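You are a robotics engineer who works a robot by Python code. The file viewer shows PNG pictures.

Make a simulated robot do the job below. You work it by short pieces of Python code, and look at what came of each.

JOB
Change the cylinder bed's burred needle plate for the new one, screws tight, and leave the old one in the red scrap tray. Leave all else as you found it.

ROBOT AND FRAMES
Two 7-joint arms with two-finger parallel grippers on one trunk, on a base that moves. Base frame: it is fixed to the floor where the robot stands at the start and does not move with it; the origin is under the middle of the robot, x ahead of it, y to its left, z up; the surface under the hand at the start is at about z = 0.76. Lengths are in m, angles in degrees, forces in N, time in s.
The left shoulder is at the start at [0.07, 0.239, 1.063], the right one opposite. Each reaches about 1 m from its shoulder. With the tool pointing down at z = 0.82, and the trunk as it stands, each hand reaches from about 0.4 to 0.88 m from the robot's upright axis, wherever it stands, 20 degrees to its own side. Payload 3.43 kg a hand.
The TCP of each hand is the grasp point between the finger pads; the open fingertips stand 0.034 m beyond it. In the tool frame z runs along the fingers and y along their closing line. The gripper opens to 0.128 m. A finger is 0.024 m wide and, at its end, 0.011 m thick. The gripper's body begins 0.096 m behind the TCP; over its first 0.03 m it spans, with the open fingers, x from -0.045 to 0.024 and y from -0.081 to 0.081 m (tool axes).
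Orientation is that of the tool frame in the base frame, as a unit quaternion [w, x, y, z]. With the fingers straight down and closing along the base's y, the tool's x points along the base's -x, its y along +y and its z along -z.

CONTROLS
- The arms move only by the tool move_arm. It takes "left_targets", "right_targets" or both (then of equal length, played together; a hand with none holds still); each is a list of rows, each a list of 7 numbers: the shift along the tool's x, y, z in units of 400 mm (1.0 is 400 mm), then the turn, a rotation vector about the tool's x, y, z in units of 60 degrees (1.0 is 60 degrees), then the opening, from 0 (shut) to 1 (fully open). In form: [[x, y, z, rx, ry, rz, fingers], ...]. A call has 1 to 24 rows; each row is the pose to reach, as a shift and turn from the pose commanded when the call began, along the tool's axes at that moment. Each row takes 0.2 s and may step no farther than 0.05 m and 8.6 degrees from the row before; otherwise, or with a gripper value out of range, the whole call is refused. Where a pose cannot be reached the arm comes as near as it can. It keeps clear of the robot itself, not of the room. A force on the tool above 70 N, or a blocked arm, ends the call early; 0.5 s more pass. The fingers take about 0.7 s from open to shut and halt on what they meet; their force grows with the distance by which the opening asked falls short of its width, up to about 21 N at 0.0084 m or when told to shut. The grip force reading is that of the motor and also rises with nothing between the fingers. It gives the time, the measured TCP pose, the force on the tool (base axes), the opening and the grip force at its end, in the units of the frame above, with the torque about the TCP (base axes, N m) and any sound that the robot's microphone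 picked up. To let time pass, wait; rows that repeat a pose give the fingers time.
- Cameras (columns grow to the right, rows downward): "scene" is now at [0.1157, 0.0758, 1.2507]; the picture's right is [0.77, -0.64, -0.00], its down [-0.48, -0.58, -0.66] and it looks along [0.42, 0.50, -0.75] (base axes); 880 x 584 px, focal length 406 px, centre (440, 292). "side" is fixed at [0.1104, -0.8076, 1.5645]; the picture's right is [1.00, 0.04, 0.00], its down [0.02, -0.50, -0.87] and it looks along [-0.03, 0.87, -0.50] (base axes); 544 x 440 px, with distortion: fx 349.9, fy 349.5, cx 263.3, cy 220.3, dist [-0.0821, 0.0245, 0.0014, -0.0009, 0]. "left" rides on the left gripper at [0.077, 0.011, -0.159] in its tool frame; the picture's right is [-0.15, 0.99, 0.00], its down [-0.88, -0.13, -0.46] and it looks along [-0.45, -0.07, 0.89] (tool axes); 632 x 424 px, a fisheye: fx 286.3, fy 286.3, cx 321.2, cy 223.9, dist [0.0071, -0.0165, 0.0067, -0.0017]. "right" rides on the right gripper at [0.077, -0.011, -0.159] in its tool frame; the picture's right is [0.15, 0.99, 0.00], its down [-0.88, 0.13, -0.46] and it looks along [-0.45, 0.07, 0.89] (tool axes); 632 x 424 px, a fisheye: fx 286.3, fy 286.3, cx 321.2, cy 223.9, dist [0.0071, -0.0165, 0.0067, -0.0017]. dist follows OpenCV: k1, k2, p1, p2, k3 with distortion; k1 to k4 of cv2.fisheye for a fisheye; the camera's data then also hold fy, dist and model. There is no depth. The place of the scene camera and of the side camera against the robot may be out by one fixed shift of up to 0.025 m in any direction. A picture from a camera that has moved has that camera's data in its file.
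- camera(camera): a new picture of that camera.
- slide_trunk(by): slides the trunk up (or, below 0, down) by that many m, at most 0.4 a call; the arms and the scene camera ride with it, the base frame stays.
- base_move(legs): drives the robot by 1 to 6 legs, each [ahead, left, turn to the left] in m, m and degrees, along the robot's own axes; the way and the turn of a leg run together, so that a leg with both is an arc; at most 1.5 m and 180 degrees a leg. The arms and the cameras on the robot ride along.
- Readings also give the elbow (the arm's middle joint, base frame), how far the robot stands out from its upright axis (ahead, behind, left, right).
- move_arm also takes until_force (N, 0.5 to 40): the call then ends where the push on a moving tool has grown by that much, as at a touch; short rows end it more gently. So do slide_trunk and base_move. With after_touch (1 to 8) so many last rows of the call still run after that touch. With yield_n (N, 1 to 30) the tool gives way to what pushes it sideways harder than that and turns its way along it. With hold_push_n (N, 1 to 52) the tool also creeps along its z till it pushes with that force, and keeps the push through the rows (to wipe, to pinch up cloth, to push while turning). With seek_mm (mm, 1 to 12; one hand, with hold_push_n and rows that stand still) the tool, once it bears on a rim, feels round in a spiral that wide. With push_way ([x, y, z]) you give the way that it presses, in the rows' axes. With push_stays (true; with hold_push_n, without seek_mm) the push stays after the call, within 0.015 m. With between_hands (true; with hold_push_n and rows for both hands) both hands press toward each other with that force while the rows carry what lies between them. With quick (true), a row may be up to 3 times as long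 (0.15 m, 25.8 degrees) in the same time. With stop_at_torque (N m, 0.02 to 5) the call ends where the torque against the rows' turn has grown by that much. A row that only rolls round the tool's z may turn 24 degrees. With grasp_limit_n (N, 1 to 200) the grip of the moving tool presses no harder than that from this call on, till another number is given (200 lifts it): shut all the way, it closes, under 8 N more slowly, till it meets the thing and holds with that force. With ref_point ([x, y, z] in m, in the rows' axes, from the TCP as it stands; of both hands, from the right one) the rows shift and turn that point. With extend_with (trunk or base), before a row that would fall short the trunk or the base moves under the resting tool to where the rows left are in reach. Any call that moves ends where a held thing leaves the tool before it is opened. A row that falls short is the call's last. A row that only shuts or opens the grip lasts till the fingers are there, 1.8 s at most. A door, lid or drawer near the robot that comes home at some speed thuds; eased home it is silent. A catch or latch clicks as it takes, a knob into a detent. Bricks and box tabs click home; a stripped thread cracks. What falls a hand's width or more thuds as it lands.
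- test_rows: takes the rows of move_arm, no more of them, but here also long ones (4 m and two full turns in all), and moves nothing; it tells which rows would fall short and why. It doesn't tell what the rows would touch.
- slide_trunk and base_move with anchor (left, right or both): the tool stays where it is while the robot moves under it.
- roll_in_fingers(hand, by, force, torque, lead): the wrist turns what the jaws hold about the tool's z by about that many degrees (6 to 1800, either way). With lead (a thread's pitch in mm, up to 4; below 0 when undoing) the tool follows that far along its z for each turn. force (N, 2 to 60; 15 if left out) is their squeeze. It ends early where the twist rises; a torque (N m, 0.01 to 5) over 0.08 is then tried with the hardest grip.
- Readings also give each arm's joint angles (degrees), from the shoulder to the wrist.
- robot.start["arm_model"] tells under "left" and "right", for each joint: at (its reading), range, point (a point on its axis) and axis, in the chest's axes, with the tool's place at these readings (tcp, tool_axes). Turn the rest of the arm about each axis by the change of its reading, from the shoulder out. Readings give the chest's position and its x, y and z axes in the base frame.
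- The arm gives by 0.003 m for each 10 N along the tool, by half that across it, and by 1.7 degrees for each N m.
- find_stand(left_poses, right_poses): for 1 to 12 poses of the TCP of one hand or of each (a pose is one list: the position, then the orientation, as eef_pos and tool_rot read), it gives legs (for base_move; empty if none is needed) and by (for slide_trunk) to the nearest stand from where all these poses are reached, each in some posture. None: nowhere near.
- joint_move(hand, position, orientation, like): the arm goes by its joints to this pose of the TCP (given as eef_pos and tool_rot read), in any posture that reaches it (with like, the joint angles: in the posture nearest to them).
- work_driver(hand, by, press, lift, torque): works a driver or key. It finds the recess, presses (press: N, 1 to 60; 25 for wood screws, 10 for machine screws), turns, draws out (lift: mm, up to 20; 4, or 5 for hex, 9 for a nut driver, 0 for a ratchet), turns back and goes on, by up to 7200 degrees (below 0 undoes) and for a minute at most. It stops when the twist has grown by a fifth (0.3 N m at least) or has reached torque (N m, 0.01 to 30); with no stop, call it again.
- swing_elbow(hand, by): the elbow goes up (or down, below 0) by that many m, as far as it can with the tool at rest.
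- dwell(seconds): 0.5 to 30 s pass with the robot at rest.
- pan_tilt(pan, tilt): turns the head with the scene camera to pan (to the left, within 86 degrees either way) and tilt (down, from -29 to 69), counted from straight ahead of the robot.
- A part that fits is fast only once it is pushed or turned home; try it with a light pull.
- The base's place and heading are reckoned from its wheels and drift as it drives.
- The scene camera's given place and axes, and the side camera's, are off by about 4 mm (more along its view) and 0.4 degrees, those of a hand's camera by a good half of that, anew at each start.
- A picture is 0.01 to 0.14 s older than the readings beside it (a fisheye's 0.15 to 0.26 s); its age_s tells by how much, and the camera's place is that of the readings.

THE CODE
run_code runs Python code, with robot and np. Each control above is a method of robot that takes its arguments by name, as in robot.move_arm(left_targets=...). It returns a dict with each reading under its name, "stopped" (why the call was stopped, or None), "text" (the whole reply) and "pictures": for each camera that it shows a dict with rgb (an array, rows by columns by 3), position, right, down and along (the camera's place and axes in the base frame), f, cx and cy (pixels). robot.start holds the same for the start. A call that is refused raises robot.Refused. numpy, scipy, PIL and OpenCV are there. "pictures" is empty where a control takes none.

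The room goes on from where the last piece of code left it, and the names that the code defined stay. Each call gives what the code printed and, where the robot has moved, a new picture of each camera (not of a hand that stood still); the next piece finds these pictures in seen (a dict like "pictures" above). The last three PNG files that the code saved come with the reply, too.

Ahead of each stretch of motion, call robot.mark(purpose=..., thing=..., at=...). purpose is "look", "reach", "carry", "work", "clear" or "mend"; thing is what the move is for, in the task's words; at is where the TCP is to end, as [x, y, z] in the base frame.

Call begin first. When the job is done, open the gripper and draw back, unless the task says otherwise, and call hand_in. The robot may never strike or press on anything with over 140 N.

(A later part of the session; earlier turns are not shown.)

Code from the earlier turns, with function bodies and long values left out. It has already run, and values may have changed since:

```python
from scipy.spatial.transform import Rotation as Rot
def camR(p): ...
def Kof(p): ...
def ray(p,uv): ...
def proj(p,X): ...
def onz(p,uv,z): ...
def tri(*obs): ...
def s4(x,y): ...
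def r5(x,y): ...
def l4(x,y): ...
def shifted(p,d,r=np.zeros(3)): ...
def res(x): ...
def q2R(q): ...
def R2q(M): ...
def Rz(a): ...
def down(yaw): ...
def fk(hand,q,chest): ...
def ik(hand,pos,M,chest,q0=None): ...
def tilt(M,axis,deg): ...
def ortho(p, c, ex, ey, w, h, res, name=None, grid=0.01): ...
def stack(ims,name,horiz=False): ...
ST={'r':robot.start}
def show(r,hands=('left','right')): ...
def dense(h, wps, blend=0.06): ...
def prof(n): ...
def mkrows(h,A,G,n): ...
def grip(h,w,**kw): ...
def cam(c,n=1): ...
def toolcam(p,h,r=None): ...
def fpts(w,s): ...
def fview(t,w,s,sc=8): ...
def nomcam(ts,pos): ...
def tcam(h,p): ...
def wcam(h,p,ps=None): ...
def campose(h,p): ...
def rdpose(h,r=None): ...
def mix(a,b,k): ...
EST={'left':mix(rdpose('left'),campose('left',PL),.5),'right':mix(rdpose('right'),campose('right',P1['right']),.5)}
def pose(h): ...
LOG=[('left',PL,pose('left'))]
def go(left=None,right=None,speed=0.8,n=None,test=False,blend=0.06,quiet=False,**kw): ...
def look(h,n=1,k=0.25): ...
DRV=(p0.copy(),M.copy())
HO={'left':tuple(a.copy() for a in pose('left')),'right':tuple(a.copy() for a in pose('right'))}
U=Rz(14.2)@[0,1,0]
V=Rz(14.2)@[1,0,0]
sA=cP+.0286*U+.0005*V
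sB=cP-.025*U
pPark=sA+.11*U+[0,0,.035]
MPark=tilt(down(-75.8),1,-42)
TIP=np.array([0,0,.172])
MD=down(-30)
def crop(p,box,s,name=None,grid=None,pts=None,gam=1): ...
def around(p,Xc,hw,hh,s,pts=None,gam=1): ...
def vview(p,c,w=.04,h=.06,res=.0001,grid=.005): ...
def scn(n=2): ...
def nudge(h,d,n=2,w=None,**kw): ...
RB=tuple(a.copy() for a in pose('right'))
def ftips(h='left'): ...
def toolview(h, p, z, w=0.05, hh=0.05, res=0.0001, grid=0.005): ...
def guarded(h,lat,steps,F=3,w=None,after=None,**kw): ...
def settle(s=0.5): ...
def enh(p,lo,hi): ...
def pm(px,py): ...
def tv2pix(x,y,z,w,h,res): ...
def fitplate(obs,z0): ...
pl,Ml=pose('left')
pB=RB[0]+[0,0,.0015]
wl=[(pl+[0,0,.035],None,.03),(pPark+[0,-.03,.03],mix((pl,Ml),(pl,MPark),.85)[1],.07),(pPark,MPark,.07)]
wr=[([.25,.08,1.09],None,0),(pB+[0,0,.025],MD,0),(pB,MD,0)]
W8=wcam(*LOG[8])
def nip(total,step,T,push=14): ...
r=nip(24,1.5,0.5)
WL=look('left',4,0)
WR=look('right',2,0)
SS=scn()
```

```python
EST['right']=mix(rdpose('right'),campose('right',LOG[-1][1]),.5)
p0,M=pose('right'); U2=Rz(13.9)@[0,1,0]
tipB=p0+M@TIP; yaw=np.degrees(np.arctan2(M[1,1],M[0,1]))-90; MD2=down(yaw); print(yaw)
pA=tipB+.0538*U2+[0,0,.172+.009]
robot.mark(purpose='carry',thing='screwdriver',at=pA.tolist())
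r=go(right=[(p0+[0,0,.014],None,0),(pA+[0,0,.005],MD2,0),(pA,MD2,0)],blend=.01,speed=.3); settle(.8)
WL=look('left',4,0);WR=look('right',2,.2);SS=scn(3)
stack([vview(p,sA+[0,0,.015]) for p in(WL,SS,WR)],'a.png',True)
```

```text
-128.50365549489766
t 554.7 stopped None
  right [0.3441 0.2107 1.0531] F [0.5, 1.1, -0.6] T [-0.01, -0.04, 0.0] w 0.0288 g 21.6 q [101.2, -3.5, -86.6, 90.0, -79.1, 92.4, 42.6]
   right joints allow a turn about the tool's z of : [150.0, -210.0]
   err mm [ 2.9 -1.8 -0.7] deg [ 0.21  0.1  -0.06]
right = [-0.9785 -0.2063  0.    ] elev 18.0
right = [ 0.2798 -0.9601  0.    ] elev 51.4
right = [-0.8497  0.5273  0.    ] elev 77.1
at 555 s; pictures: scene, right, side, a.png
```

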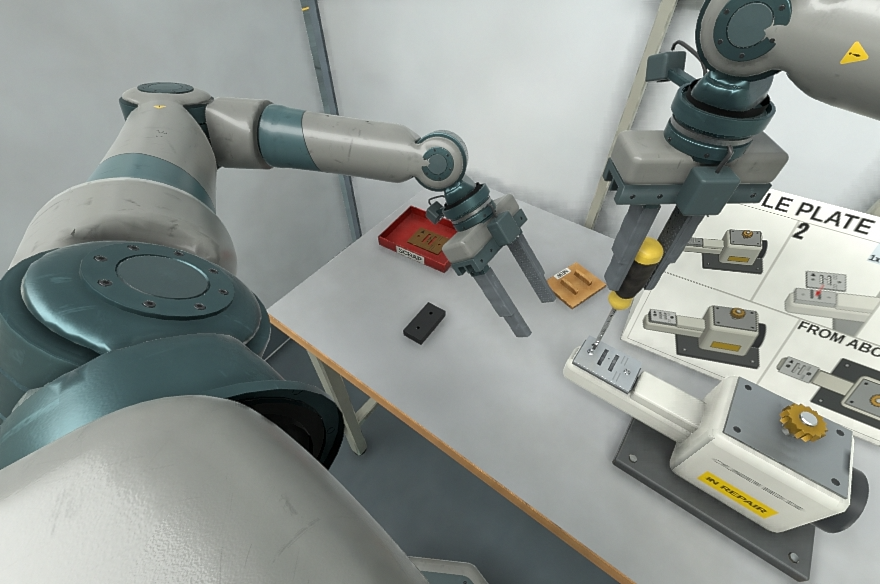

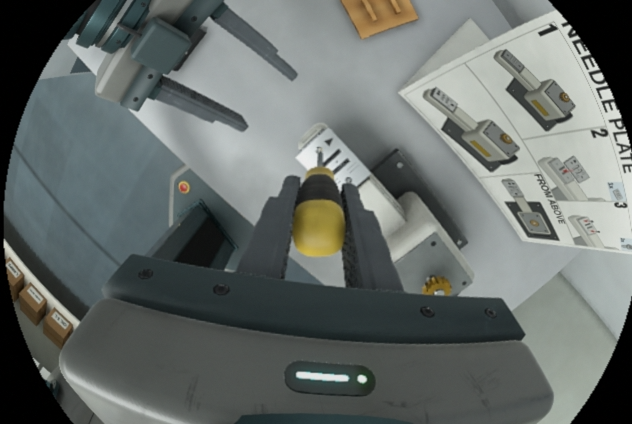

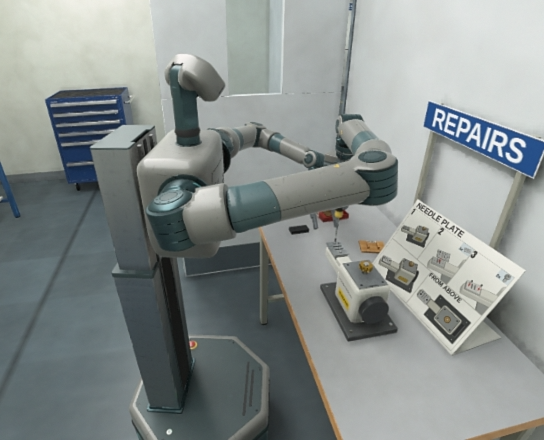

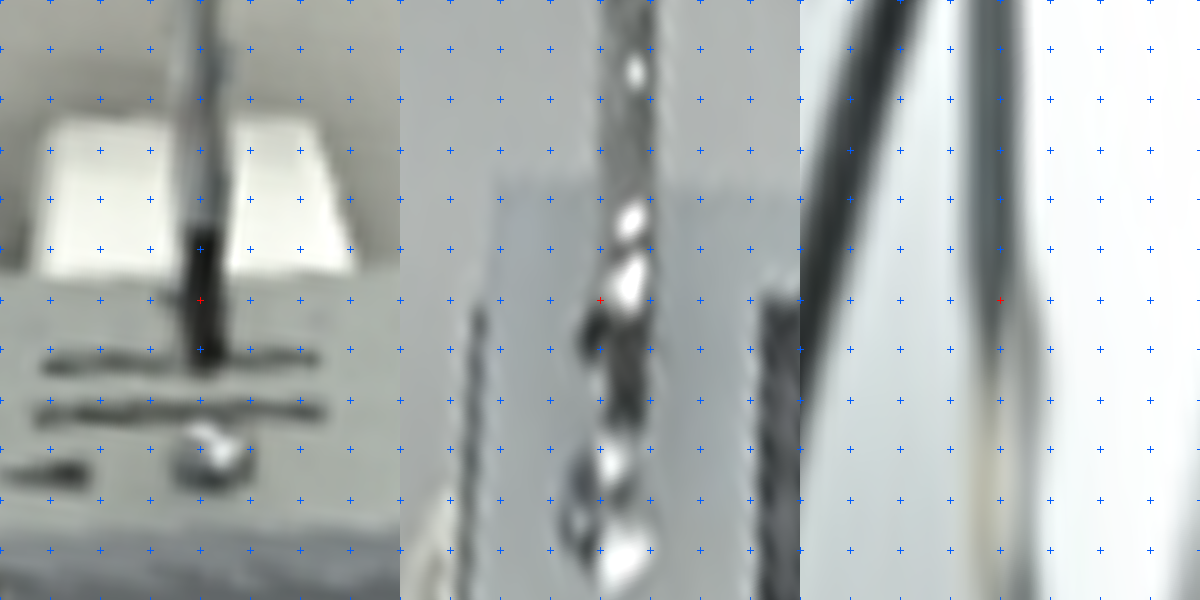

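```python
r=nudge('right',.0018*U-.0008*V,n=1)
robot.mark(purpose='work',thing='needle plate screw',at=(pose('right')[0]-[0,0,.008]).tolist())
r=robot.work_driver(hand='right',by=720,press=12,lift=4,torque=0.5); show(r,('right',)); print(r['text'][-150:])
EST['right']=rdpose('right')
WL=look('left',4,0);WR=look('right',2,.5);SS=scn()
stack([vview(p,sA+[0,0,.015]) for p in(WL,SS,WR)],'a.png',True)
print(pose('right'))
```

```text
t 556.2 stopped None
  right [0.3408 0.2112 1.054 ] F [-0.1, 0.3, -1.4] T [0.03, 0.02, 0.02] w 0.0288 g 20.9 q [101.2, -3.7, -86.5, 90.1, -79.0, 92.4, 42.8]
   right joints allow a turn about the tool's z of : [150.0, -210.0]
   err mm [ 0.7 -2.3  0.7] deg [ 0.15  0.09 -0.03]
t 579.2 stopped the twist has grown
  right [0.34   0.2124 1.0446] F [-1.1, -0.2, 1.4] T [-0.06, 0.02, 0.02] w 0.0288 g 21.5 q [99.5, -3.8, -85.7, 90.5, -81.0, 93.3, 28.4]
   turned : 41.0
 axes: [[1.0, -0.0013, -0.0037], [0.0013, 1.0, -0.0026], [0.0037, 0.0025, 1.0]]
head pan, tilt: [50.2, 48.8]
turned: 41.0
stopped: the twist has grown
right = [-0.9785 -0.2063  0.    ] elev 18.0
right = [ 0.2791 -0.9602  0.    ] elev 51.4
right = [-0.9668  0.2556  0.    ] elev 76.8
(array([0.3395, 0.2121, 1.0436]), array([[ 0.4   ,  0.9165,  0.0043],
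       [ 0.9165, -0.4   ,  0.0022],
       [ 0.0037,  0.0031, -1.    ]]))
at 579 s; pictures: scene, right, side, a.png
```

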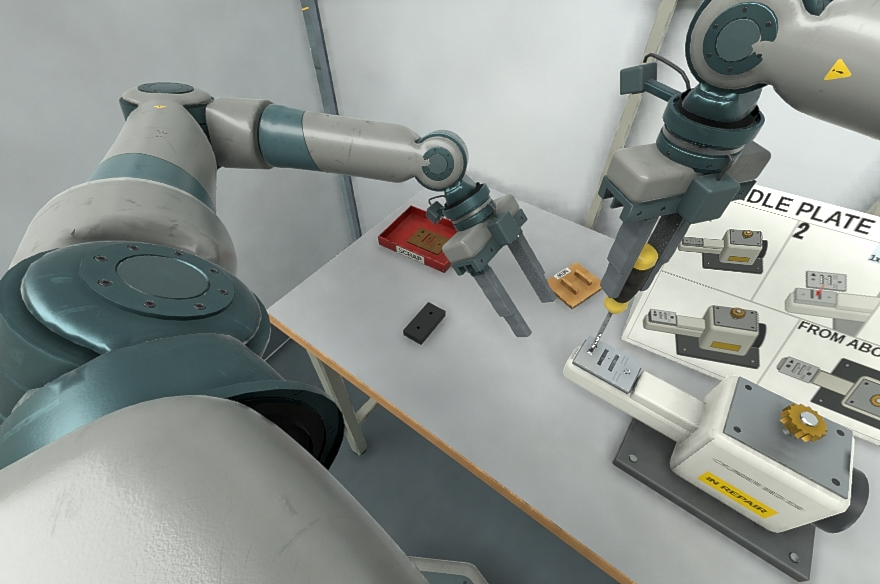

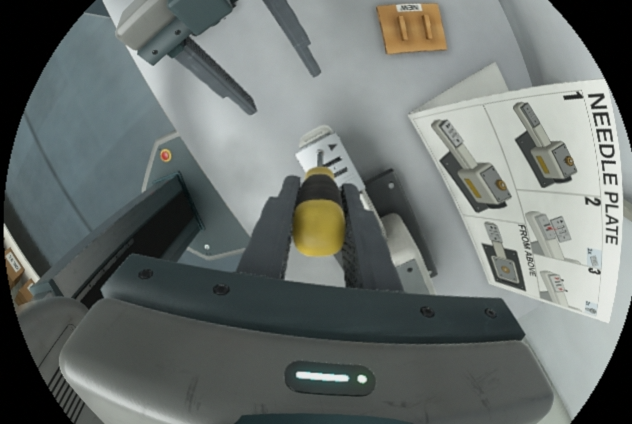

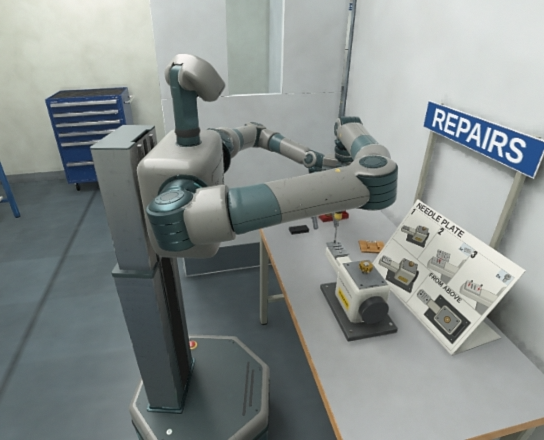

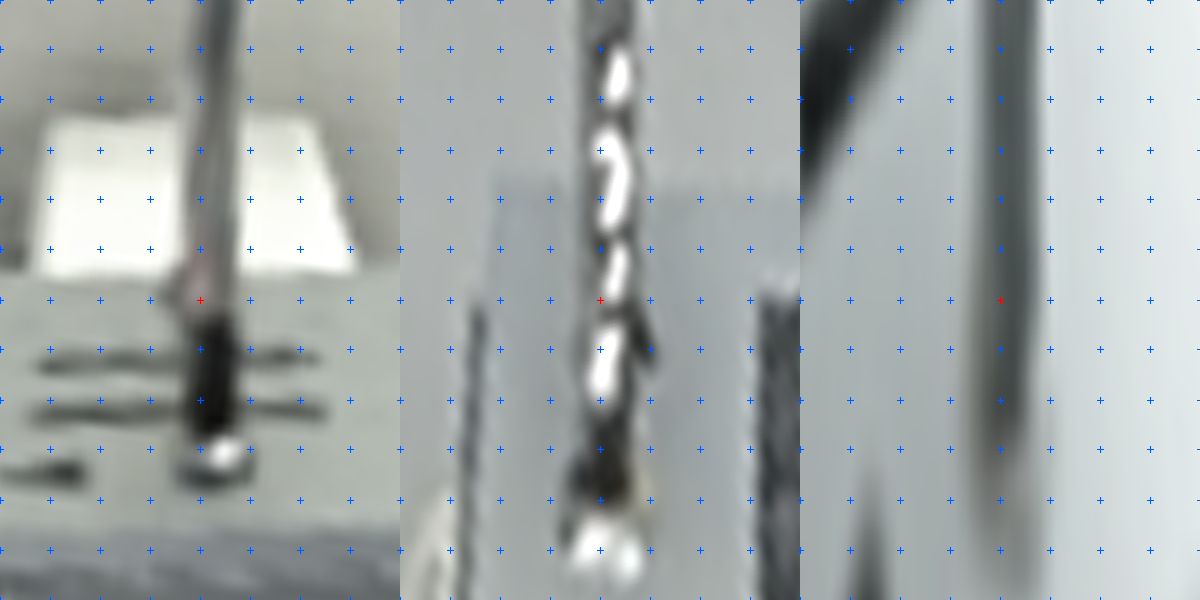

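```python
r=nip(24,1.5,0.5)
WL=look('left',4,0);WR=look('right',3,0);SS=scn()
EST['right']=mix(rdpose('right'),campose('right',LOG[-1][1]),.5)
stack([vview(p,sA+[0,0,.015]) for p in(WL,SS)],'a.png',True)
R0=[l for l in LOG if l[0]=='right'][3][1]
stack([crop(p,(280,140,360,270),7,None,10) for p in(R0,WR)],'b.png',True)
```

```text
t 580.9 stopped stopped in row 6 (right hand): the torque grew by the amount asked; the commanded pose is now the measured one
  right [0.3403 0.2135 1.0443] F [-0.9, -0.5, 0.6] T [-0.05, 0.07, 0.06] w 0.0291 g 20.7 q [99.6, -4.0, -85.9, 90.3, -80.9, 93.3, 31.1]
   right joints allow a turn about the tool's z of : [160.0, -200.0]
   stopped in row 6 (right hand) : the torque grew by the amount asked; the commanded pose is now the measured one
turned [-0.1963 -0.1287  2.7338]
right = [-0.9785 -0.2063  0.    ] elev 18.0
right = [ 0.2792 -0.9602  0.    ] elev 51.4
at 581 s; pictures: scene, side, a.png, b.png
```

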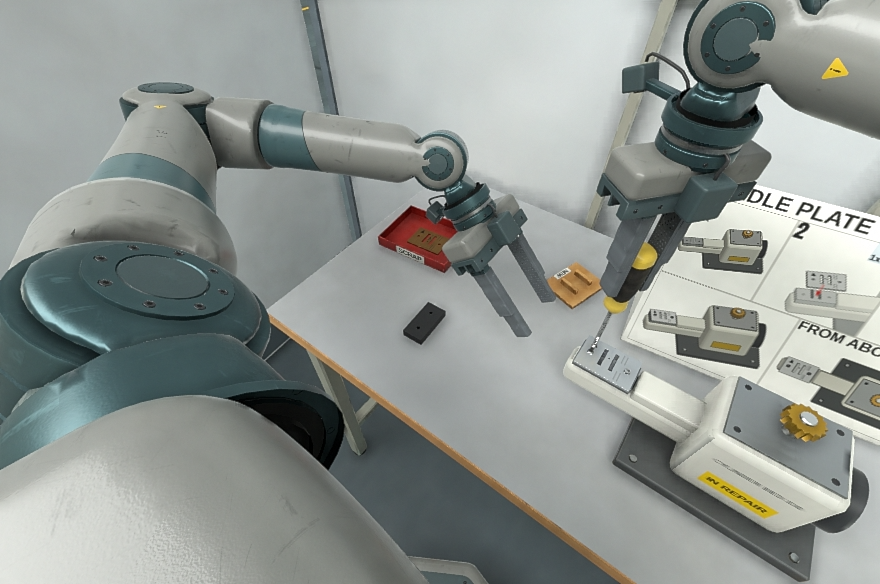

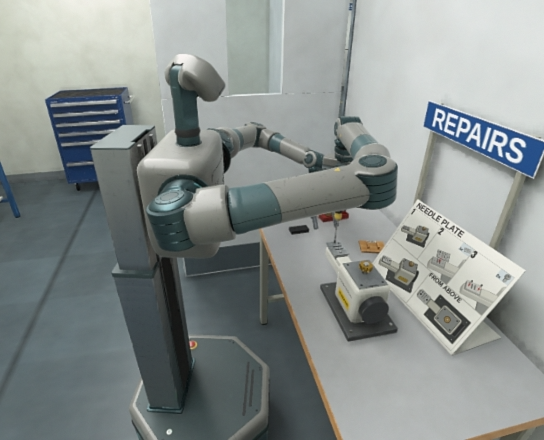

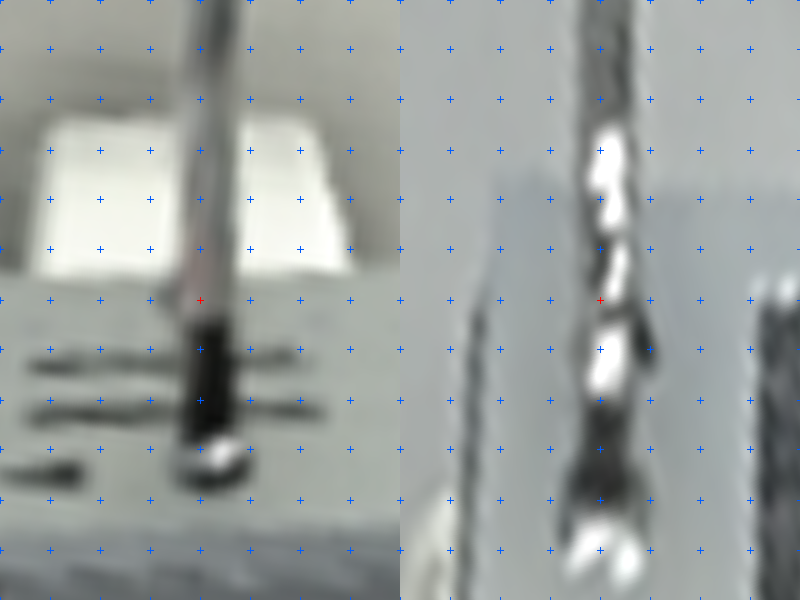

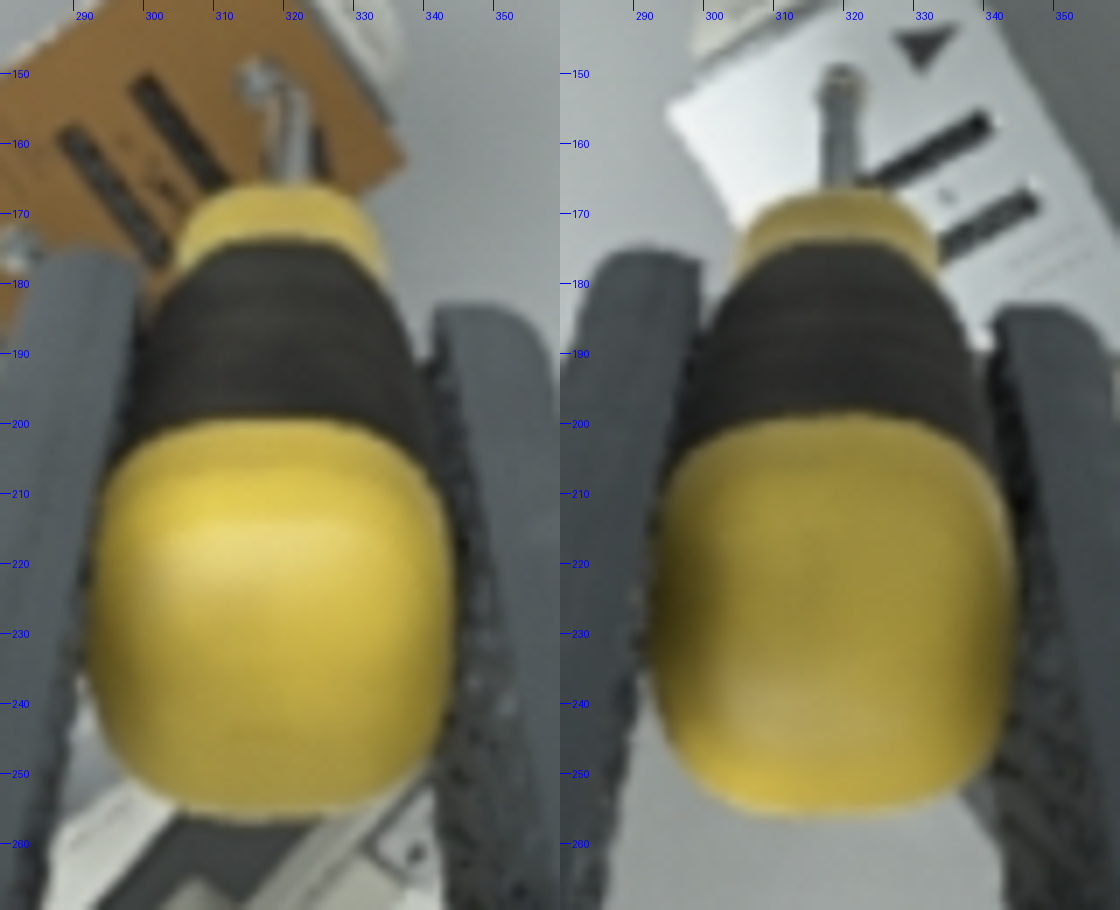

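```python
print(pose('left'),pose('right'))
print(HO, DRV)
print(rdpose('left'),rdpose('right'))
```

```text
(array([0.3151, 0.3205, 0.9074]), array([[-0.1796,  0.9698,  0.165 ],
       [ 0.721 ,  0.2439, -0.6487],
       [-0.6693,  0.0024, -0.743 ]])) (array([0.3403, 0.2137, 1.0442]), array([[ 0.4426,  0.8967,  0.0048],
       [ 0.8967, -0.4426, -0.0009],
       [ 0.0013,  0.0047, -1.    ]]))
{'left': (array([0.3268, 0.346 , 1.0208]), array([[-0.1757,  0.972 ,  0.1561],
       [ 0.724 ,  0.235 , -0.6486],
       [-0.6671, -0.0009, -0.745 ]])), 'right': (array([0.3407, 0.2909, 1.0363]), array([[-0.9718, -0.1652, -0.168 ],
       [-0.2356,  0.6863,  0.6881],
       [ 0.0016,  0.7083, -0.7059]]))} (array([0.4068, 0.4008, 0.799 ]), array([[-0.2315,  0.9728,  0.0002],
       [ 0.9728,  0.2315,  0.0007],
       [ 0.0006,  0.0004, -1.    ]]))
(array([0.3167, 0.321 , 0.9067]), array([[-0.177 ,  0.9702,  0.1657],
       [ 0.7212,  0.2424, -0.6489],
       [-0.6697,  0.0047, -0.7426]])) (array([0.3403, 0.2135, 1.0443]), array([[ 0.4422,  0.8969,  0.0055],
       [ 0.8969, -0.4422, -0.0013],
       [ 0.0013,  0.0055, -1.    ]]))
at 581 s; pictures: none, as the robot has not moved
```

```python
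from PIL import Image
for c in ['scene','side','right']:
    p=robot.camera(camera=c)['pictures'][c]
    Image.fromarray(p['rgb']).save(f'/tmp/{c}.png')
```

```text
at 581 s; pictures: scene.png, side.png, right.png
```

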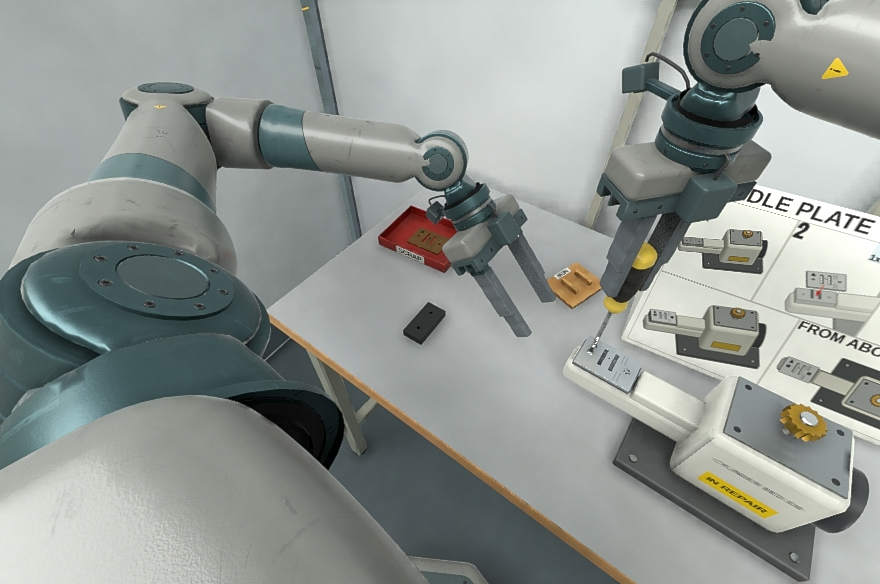

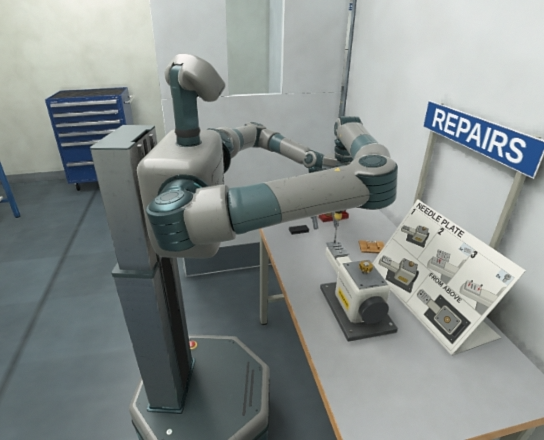

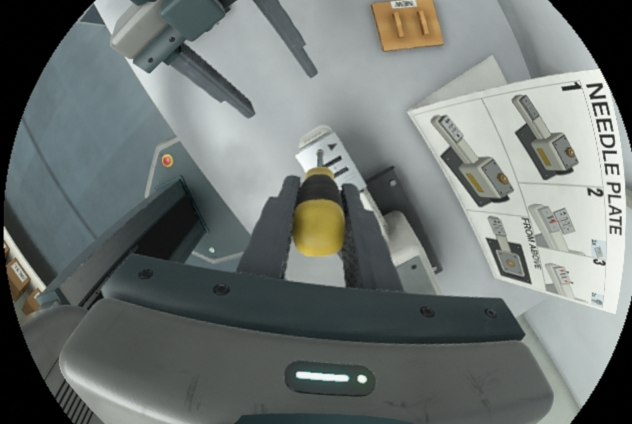

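```python
from scipy.spatial import cKDTree
def box(x0,x1,y0,y1,z0,z1,s=.006):
    g=np.meshgrid(*[np.linspace(a,b,max(2,int((b-a)/s)+1)) for a,b in((x0,x1),(y0,y1),(z0,z1))]); return np.c_[g[0].ravel(),g[1].ravel(),g[2].ravel()]
def gcloud(w):
    return np.r_[box(-.012,.012,w/2,w/2+.012,-.02,.034),box(-.012,.012,-w/2-.012,-w/2,-.02,.034),box(-.014,.014,w/2,w/2+.022,-.096,-.02),box(-.014,.014,-w/2-.022,-w/2,-.096,-.02),box(-.045,.03,-.081,.081,-.16,-.096,.01),box(.04,.1,-.03,.03,-.19,-.14,.01),box(-.05,.05,-.05,.05,-.28,-.16,.0125)]
drv=np.c_[np.zeros(60),np.zeros(60),np.linspace(-.036,.172,60)]
def chk(L,Rr,n=24):
    DL=dense('left',L); DR=dense('right',Rr)
    for s in prof(n):
        i=int(round(s*400)); a=DL[0][i]; b=DR[0][i]
        ML=Rot.from_quat(a[3:]).as_matrix(); MR=Rot.from_quat(b[3:]).as_matrix()
        cl=gcloud(DL[1][i]*.128)@ML.T+a[:3]; cr=gcloud(.029)@MR.T+b[:3]; d=drv@MR.T+b[:3]
        T=cKDTree(cl)
        print(f's{s:.2f} grip-grip {T.query(cr)[0].min()*1000:.0f} drv-axis {T.query(d)[0].min()*1000:.0f} tip',np.round(d[-1],3),'L',np.round(a[:3],3))
pR,MR=pose('right'); pL,ML=pose('left')
print(np.degrees(Rot.from_matrix(MR.T@HO['right'][1]).as_rotvec()))
pLpre=HO['left'][0]-0.06*HO['left'][1][:,2]
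Lw=[(pL-0.06*ML[:,2],None,.06),(pLpre,HO['left'][1],.06)]
Rw=[(pR+[0,0,.02],None,None),(pR+[0,0,.035],MR@Rot.from_rotvec([0,0,np.radians(-5)]).as_matrix(),None),(HO['right'][0],HO['right'][1],None)]
chk(Lw,Rw)
go(left=Lw,right=Rw,test=True)
```

```text
[ -23.3055   50.8358 -121.6059]
s0.01 grip-grip 115 drv-axis 86 tip [0.341 0.214 0.877] L [0.315 0.321 0.908]
s0.03 grip-grip 120 drv-axis 89 tip [0.341 0.214 0.892] L [0.314 0.324 0.912]
s0.07 grip-grip 125 drv-axis 90 tip [0.343 0.217 0.904] L [0.313 0.329 0.917]
s0.12 grip-grip 127 drv-axis 86 tip [0.348 0.226 0.905] L [0.312 0.334 0.923]
s0.17 grip-grip 129 drv-axis 81 tip [0.354 0.236 0.903] L [0.31  0.339 0.93 ]
s0.21 grip-grip 130 drv-axis 77 tip [0.358 0.247 0.902] L [0.309 0.345 0.936]
s0.26 grip-grip 126 drv-axis 72 tip [0.362 0.258 0.902] L [0.308 0.349 0.943]
s0.31 grip-grip 122 drv-axis 68 tip [0.364 0.27  0.901] L [0.308 0.354 0.949]
s0.36 grip-grip 116 drv-axis 63 tip [0.366 0.282 0.901] L [0.307 0.357 0.957]
s0.40 grip-grip 110 drv-axis 58 tip [0.367 0.294 0.902] L [0.307 0.36  0.964]
s0.45 grip-grip 103 drv-axis 53 tip [0.367 0.305 0.902] L [0.308 0.363 0.972]
s0.50 grip-grip 95 drv-axis 49 tip [0.367 0.317 0.903] L [0.308 0.365 0.98 ]
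s0.55 grip-grip 86 drv-axis 45 tip [0.365 0.328 0.904] L [0.309 0.367 0.988]
s0.60 grip-grip 77 drv-axis 42 tip [0.362 0.34  0.905] L [0.31  0.369 0.996]
s0.64 grip-grip 68 drv-axis 40 tip [0.359 0.35  0.906] L [0.311 0.371 1.004]
s0.69 grip-grip 60 drv-axis 39 tip [0.355 0.36  0.908] L [0.312 0.373 1.012]
s0.74 grip-grip 52 drv-axis 40 tip [0.35  0.37  0.909] L [0.313 0.375 1.02 ]
s0.79 grip-grip 45 drv-axis 42 tip [0.344 0.379 0.91 ] L [0.313 0.377 1.029]
s0.83 grip-grip 39 drv-axis 46 tip [0.338 0.387 0.912] L [0.314 0.378 1.037]
s0.88 grip-grip 34 drv-axis 50 tip [0.331 0.394 0.913] L [0.315 0.38  1.045]
s0.93 grip-grip 31 drv-axis 54 tip [0.323 0.401 0.914] L [0.316 0.382 1.053]
s0.97 grip-grip 31 drv-axis 58 tip [0.317 0.406 0.914] L [0.317 0.384 1.06 ]
s0.99 grip-grip 33 drv-axis 61 tip [0.313 0.409 0.915] L [0.317 0.385 1.064]
s1.00 grip-grip 33 drv-axis 62 tip [0.312 0.409 0.915] L [0.317 0.385 1.065]
rows 24 maxstep 0.7627594273602127
every row is in reach
at 581 s; pictures: scene, side
```

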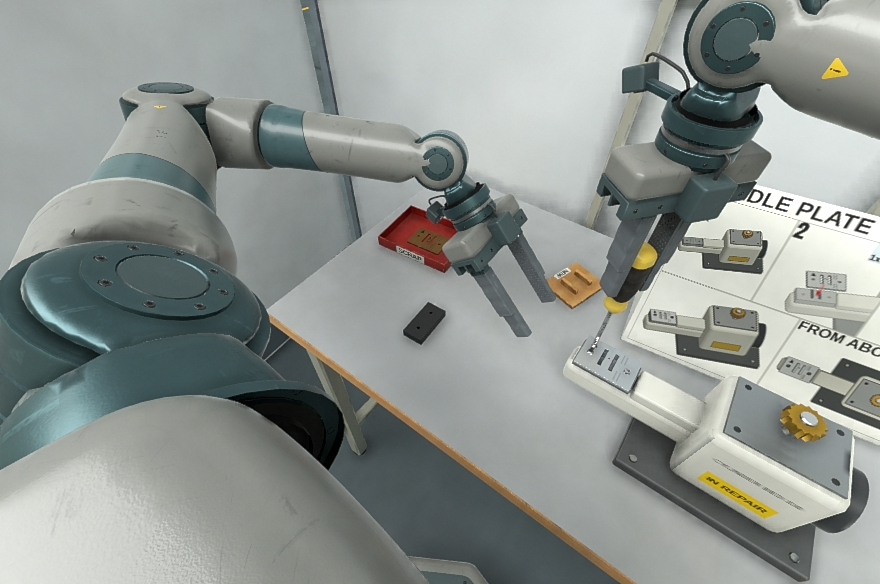

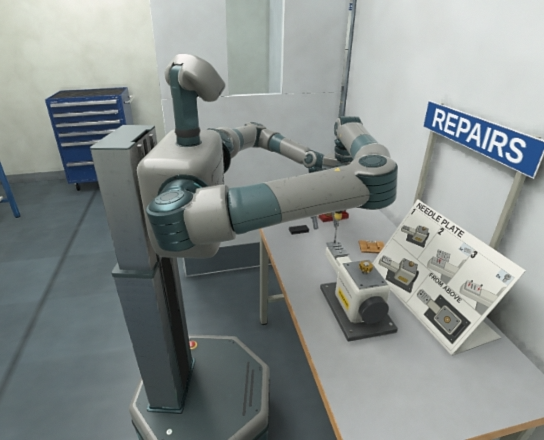

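```python
robot.mark(purpose="carry",thing="screwdriver, back to the left hand",at=[float(v) for v in HO['right'][0]])
r=go(left=Lw,right=Rw)
settle(0.5)
pl=look('left',2); pr=look('right',2)
pR,MR=pose('right'); pL,ML=pose('left')
tipW=pR+MR@np.array([0,0,.172]); 
print('tip in left',ML.T@(tipW-pL),'dir',ML.T@MR[:,2])
```

```text
t 586.1 stopped None
  left [0.3183 0.384  1.0659] F [-0.7, 0.2, -0.2] T [0.0, 0.01, 0.01] w 0.0608 g 0.0 q [63.3, 82.4, -50.7, 120.9, 119.9, -69.4, -40.6]
  right [0.341  0.2906 1.036 ] F [0.3, 0.6, -1.3] T [0.01, 0.0, -0.04] w 0.0288 g 20.9 q [80.7, 6.0, -75.5, 97.1, -85.7, 60.4, -106.9]
   left joints allow a turn about the tool's z of : [130.0, -210.0]
   right joints allow a turn about the tool's z of : [360.0, -60.0]
   err mm [ 0.9 -1.   0.4] deg [-0.27 -0.34  0.07]
   err mm [ 0.3 -0.3 -0.3] deg [ 0.31 -0.11  0.28]
tip in left [ 0.1195 -0.0004  0.0959] dir [ 0.9988 -0.0033  0.0485]
at 587 s; pictures: scene, right, left, side
```

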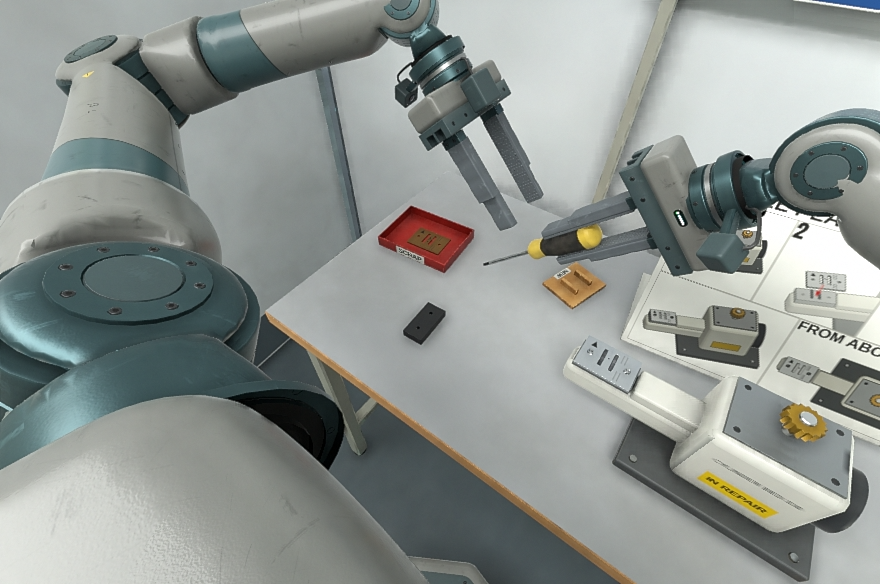

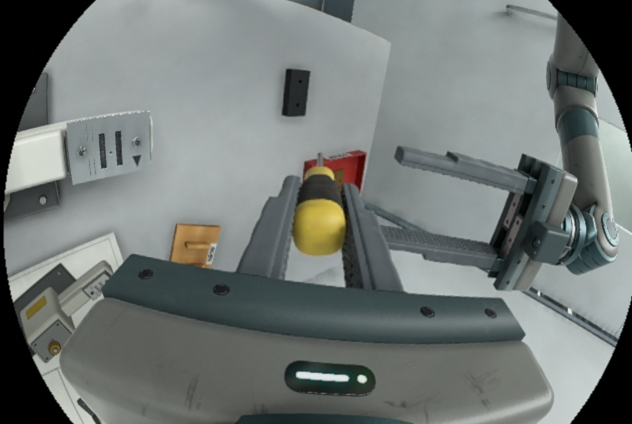

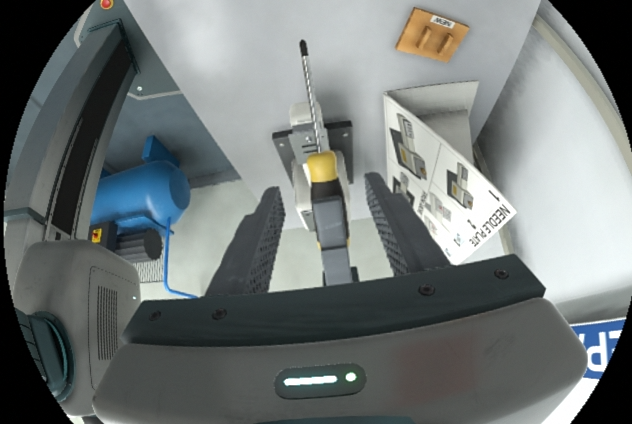

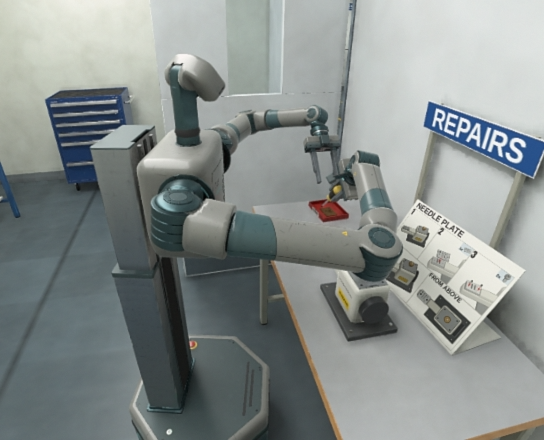

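```python
pts=[pR+MR@np.array([0,0,z]) for z in (.172,.12,.072,.05,0,-.036)]
a=around(pl,pts[2],110,140,3,pts); a.save('/tmp/a.png')
tv=toolview('left',pl,0.091,.26,.08,.00025,.01); tv.save('/tmp/b.png')
ps=scn(2)
lf=[pL+ML@np.array([0,s*.0304,.034]) for s in (-1,1)]
b=around(ps,pts[3],110,80,4,pts+lf); b.save('/tmp/c.png')
print('HO-based', HO['left'][1].T@(HO['right'][0]+HO['right'][1]@np.array([0,0,.172])-HO['left'][0]), HO['left'][1].T@HO['right'][1][:,2])
print(pose('left')[0],rdpose('left')[0],pose('right')[0],rdpose('right')[0])
```

```text
box 209 10 scale 3
box 434 165 scale 4
HO-based [0.1191 0.0004 0.0356] [ 0.9986 -0.001   0.0534]
[0.3177 0.3849 1.0658] [0.3186 0.3843 1.0658] [0.3408 0.2902 1.0357] [0.3411 0.2906 1.036 ]
at 587 s; pictures: a.png, b.png, c.png
```

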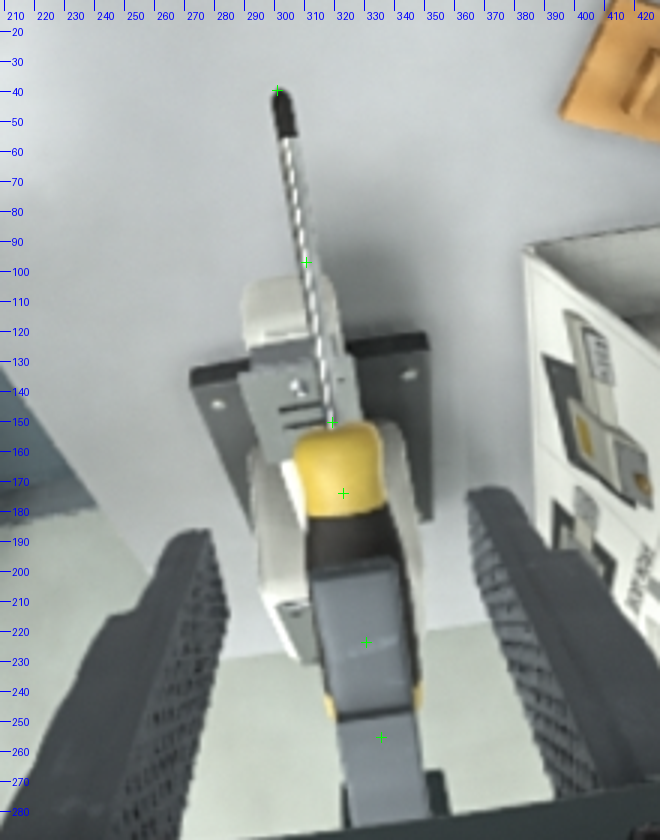

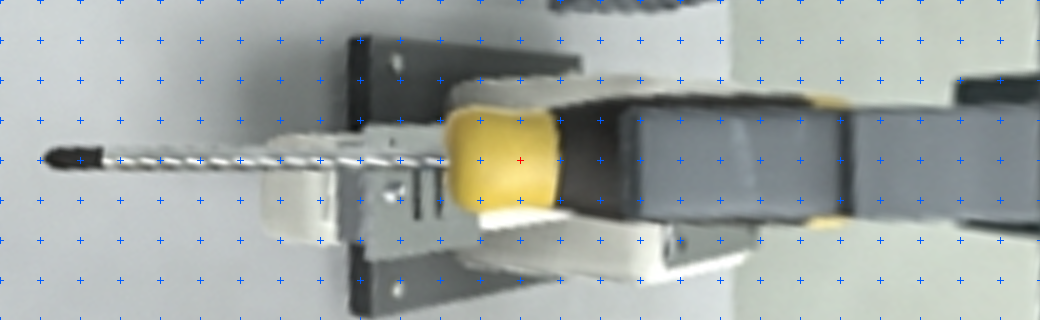

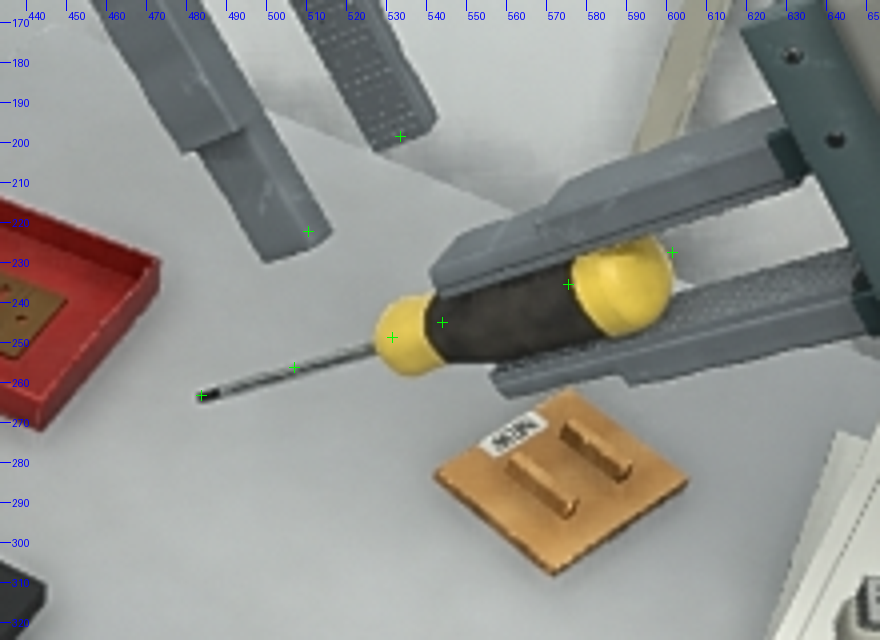

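```python
pT=pL+ML@np.array([0,0,.064])
robot.mark(purpose="reach",thing="screwdriver collar",at=[float(v) for v in pT])
r=go(left=[(pT,None,.052)],speed=0.4)
r=grip('left',0,grasp_limit_n=200)
show(r)
pL,ML=pose('left'); print('tip in left',ML.T@(tipW-pL))
```

```text
t 588.1 stopped None
  left [0.3285 0.3454 1.0172] F [0.5, 0.1, -0.5] T [-0.01, 0.0, 0.0] w 0.0518 g 0.1 q [59.7, 77.7, -53.5, 123.8, 111.8, -63.7, -36.4]
   left joints allow a turn about the tool's z of : [140.0, -210.0]
   err mm [ 0.7  2.1 -1.1] deg [ 0.12 -0.14 -0.13]
t 588.8 stopped None
  left [0.3286 0.3451 1.0171] F [-0.4, -0.4, 0.5] T [-0.03, -0.02, -0.04] w 0.0271 g 21.1 q [59.7, 77.7, -53.5, 123.7, 111.8, -63.8, -36.4]
   left_mean force : [-0.09, 0.01, 0.16]
   right_mean force : [0.14, -0.16, -0.9]
   left joints allow a turn about the tool's z of : [140.0, -210.0]
t 588.8 stopped None
  left [0.3286 0.3451 1.0171] F [-0.4, -0.4, 0.5] T [-0.03, -0.02, -0.04] w 0.0271 g 21.1 q [59.7, 77.7, -53.5, 123.7, 111.8, -63.8, -36.4]
  right [0.3408 0.2908 1.0355] F [0.7, 1.2, -1.5] T [-0.01, 0.02, 0.0] w 0.0288 g 20.8 q [80.8, 6.0, -75.6, 97.1, -85.9, 60.4, -106.6]
   left_mean force : [-0.09, 0.01, 0.16]
   right_mean force : [0.14, -0.16, -0.9]
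   left joints allow a turn about the tool's z of : [140.0, -210.0]
tip in left [ 0.1195 -0.0004  0.0319]
at 589 s; pictures: scene, left, side
```

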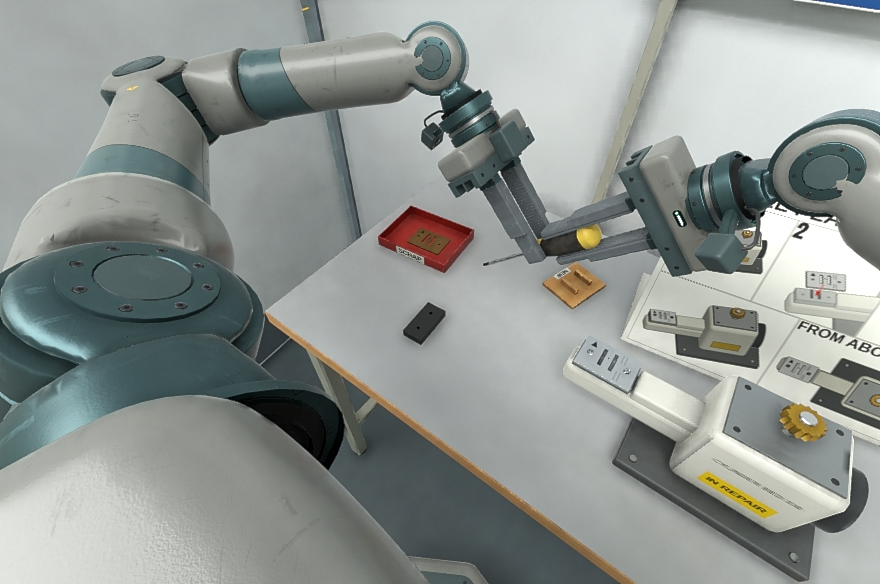

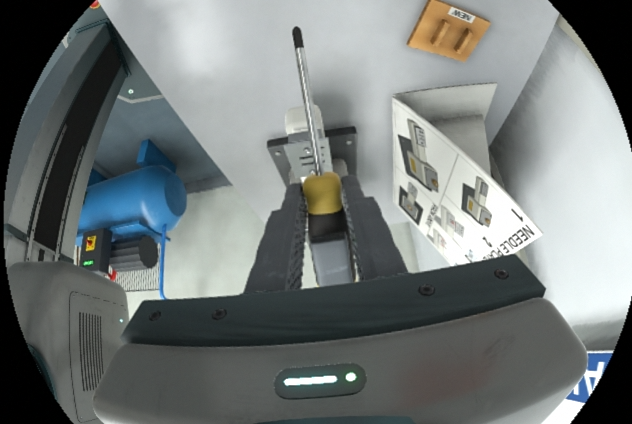

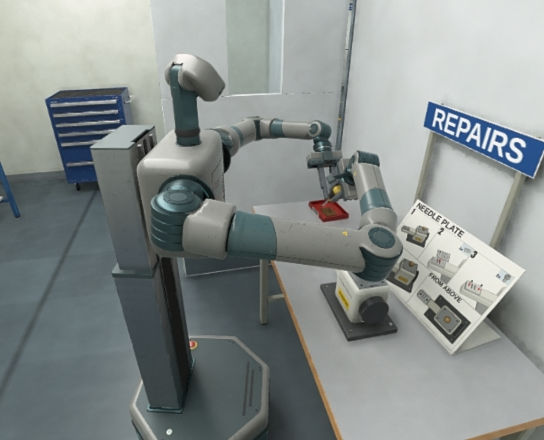

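```python
pR,MR=pose('right')
pA=pR-0.095*MR[:,2]; pB=np.array([0.385,0.10,1.13])
go(right=[(pA,None,None),(pB,None,None)],test=True)
robot.mark(purpose="clear",thing="screwdriver handle",at=[float(v) for v in pB])
r=grip('right',.05)
print(r['left_width'],r['left_force'])
if r['left_width']>0.025:
    r=go(right=[(pA,None,.05),(pB,None,.09)],speed=.6,blend=.04)
    show(r)
```

```text
rows 9 maxstep 0.7524785447444501
every row is in reach
t 589.5 stopped None
  right [0.3411 0.293  1.0356] F [-0.9, -0.3, 0.4] T [0.02, 0.03, 0.05] w 0.0497 g 0.1 q [80.9, 5.9, -75.6, 97.1, -85.8, 60.4, -106.5]
   left_mean force : [-0.17, -0.14, -0.05]
   right_mean force : [0.52, 0.0, -0.41]
   right joints allow a turn about the tool's z of : [360.0, -60.0]
0.0271 [0.7, -0.1, -0.5]
t 592.1 stopped None
  right [0.3855 0.1007 1.1304] F [0.8, -0.2, -0.5] T [-0.02, -0.03, 0.04] w 0.0885 g 0.2 q [84.9, 26.5, -64.6, 102.5, -68.9, 72.9, -117.7]
   right joints allow a turn about the tool's z of : [360.0, -60.0]
   err mm [0.5 0.7 0.4] deg [ 0.19 -0.28 -0.03]
t 592.1 stopped None
  left [0.3288 0.3451 1.0168] F [-0.6, 0.0, -0.1] T [0.04, 0.03, 0.0] w 0.0271 g 20.7 q [62.5, 78.2, -57.0, 123.6, 112.4, -62.9, -37.0]
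  right [0.3855 0.1007 1.1304] F [0.8, -0.2, -0.5] T [-0.02, -0.03, 0.04] w 0.0885 g 0.2 q [84.9, 26.5, -64.6, 102.5, -68.9, 72.9, -117.7]
   right joints allow a turn about the tool's z of : [360.0, -60.0]
at 592 s; pictures: scene, right, side
```

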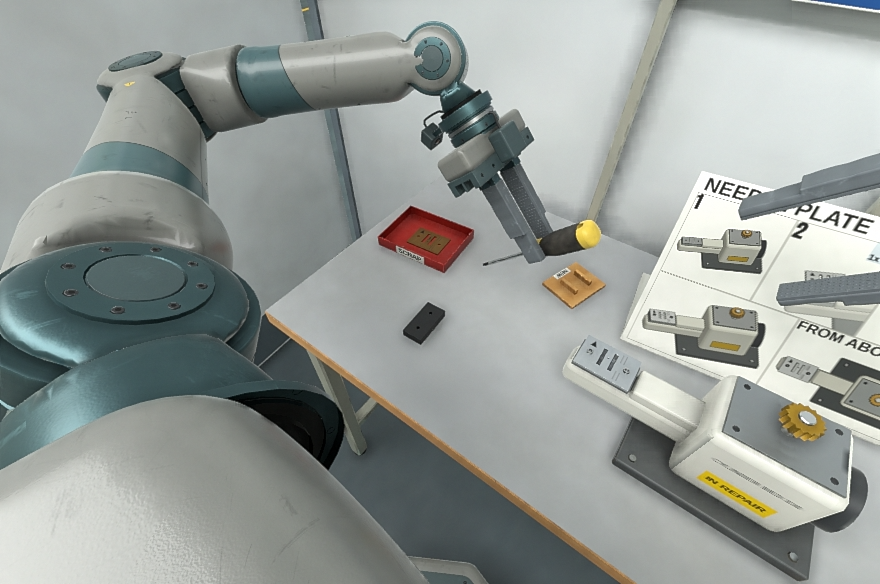

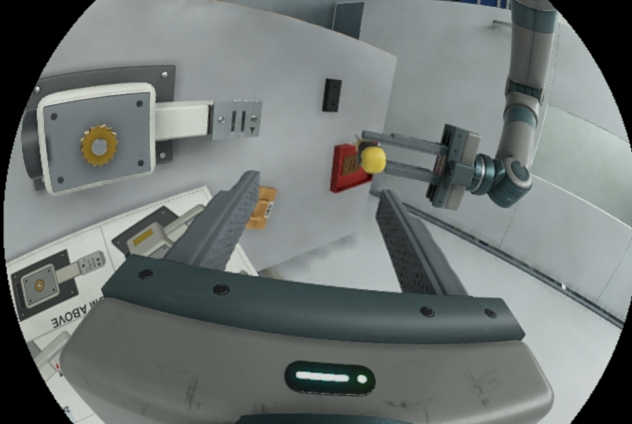

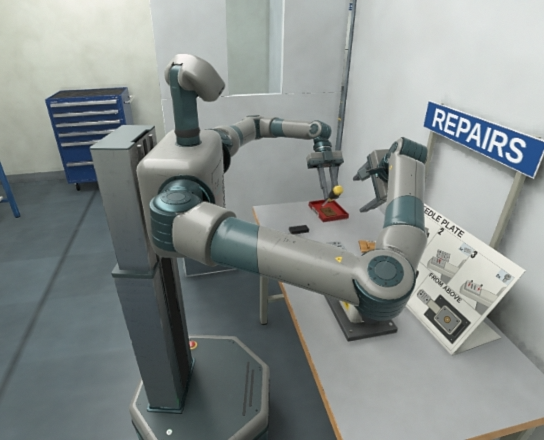

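```python
pl=look('left',2)
Lw=[(DRV[0]+[0,0,.07],DRV[1],None),(DRV[0]+[0,0,.012],None,None)]
D=dense('left',Lw)
for i in range(0,401,50):
    a=D[0][i]; M=Rot.from_quat(a[3:]).as_matrix(); print(np.round(a[:3],3),'tip',np.round(a[:3]+M@[.1195,0,.032],3),'butt',np.round(a[:3]+M@[-.089,0,.021],3))
go(left=Lw,test=True,speed=.6)
robot.mark(purpose="carry",thing="screwdriver, back to its place on the table",at=[float(v) for v in DRV[0]])
r=go(left=Lw,speed=.6)
```

```text
[0.328 0.344 1.018] tip [0.312 0.409 0.915] butt [0.347 0.266 1.062]
[0.34  0.352 0.995] tip [0.322 0.429 0.9  ] butt [0.36 0.27 1.03]
[0.352 0.361 0.972] tip [0.332 0.448 0.886] butt [0.373 0.276 0.997]
[0.365 0.37  0.949] tip [0.342 0.466 0.874] butt [0.386 0.282 0.964]
[0.377 0.379 0.926] tip [0.352 0.482 0.862] butt [0.398 0.29  0.93 ]
[0.389 0.388 0.903] tip [0.363 0.497 0.852] butt [0.41  0.299 0.897]
[0.4   0.396 0.879] tip [0.373 0.51  0.84 ] butt [0.421 0.309 0.863]
[0.406 0.4   0.848] tip [0.379 0.517 0.816] butt [0.427 0.314 0.828]
[0.407 0.401 0.811] tip [0.379 0.517 0.779] butt [0.427 0.314 0.79 ]
rows 14 maxstep 0.5495593453594154
every row is in reach
t 595.2 stopped None
  left [0.4053 0.4017 0.809 ] F [0.4, -0.6, 0.0] T [0.0, 0.03, -0.02] w 0.0271 g 21.0 q [62.0, 56.2, -72.9, 106.0, 73.3, -87.7, -28.8]
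   left joints allow a turn about the tool's z of : [140.0, -210.0]
   err mm [-1.5  0.9 -2. ] deg [-0.18 -0.17  0.1 ]
at 595 s; pictures: scene, left, side
```

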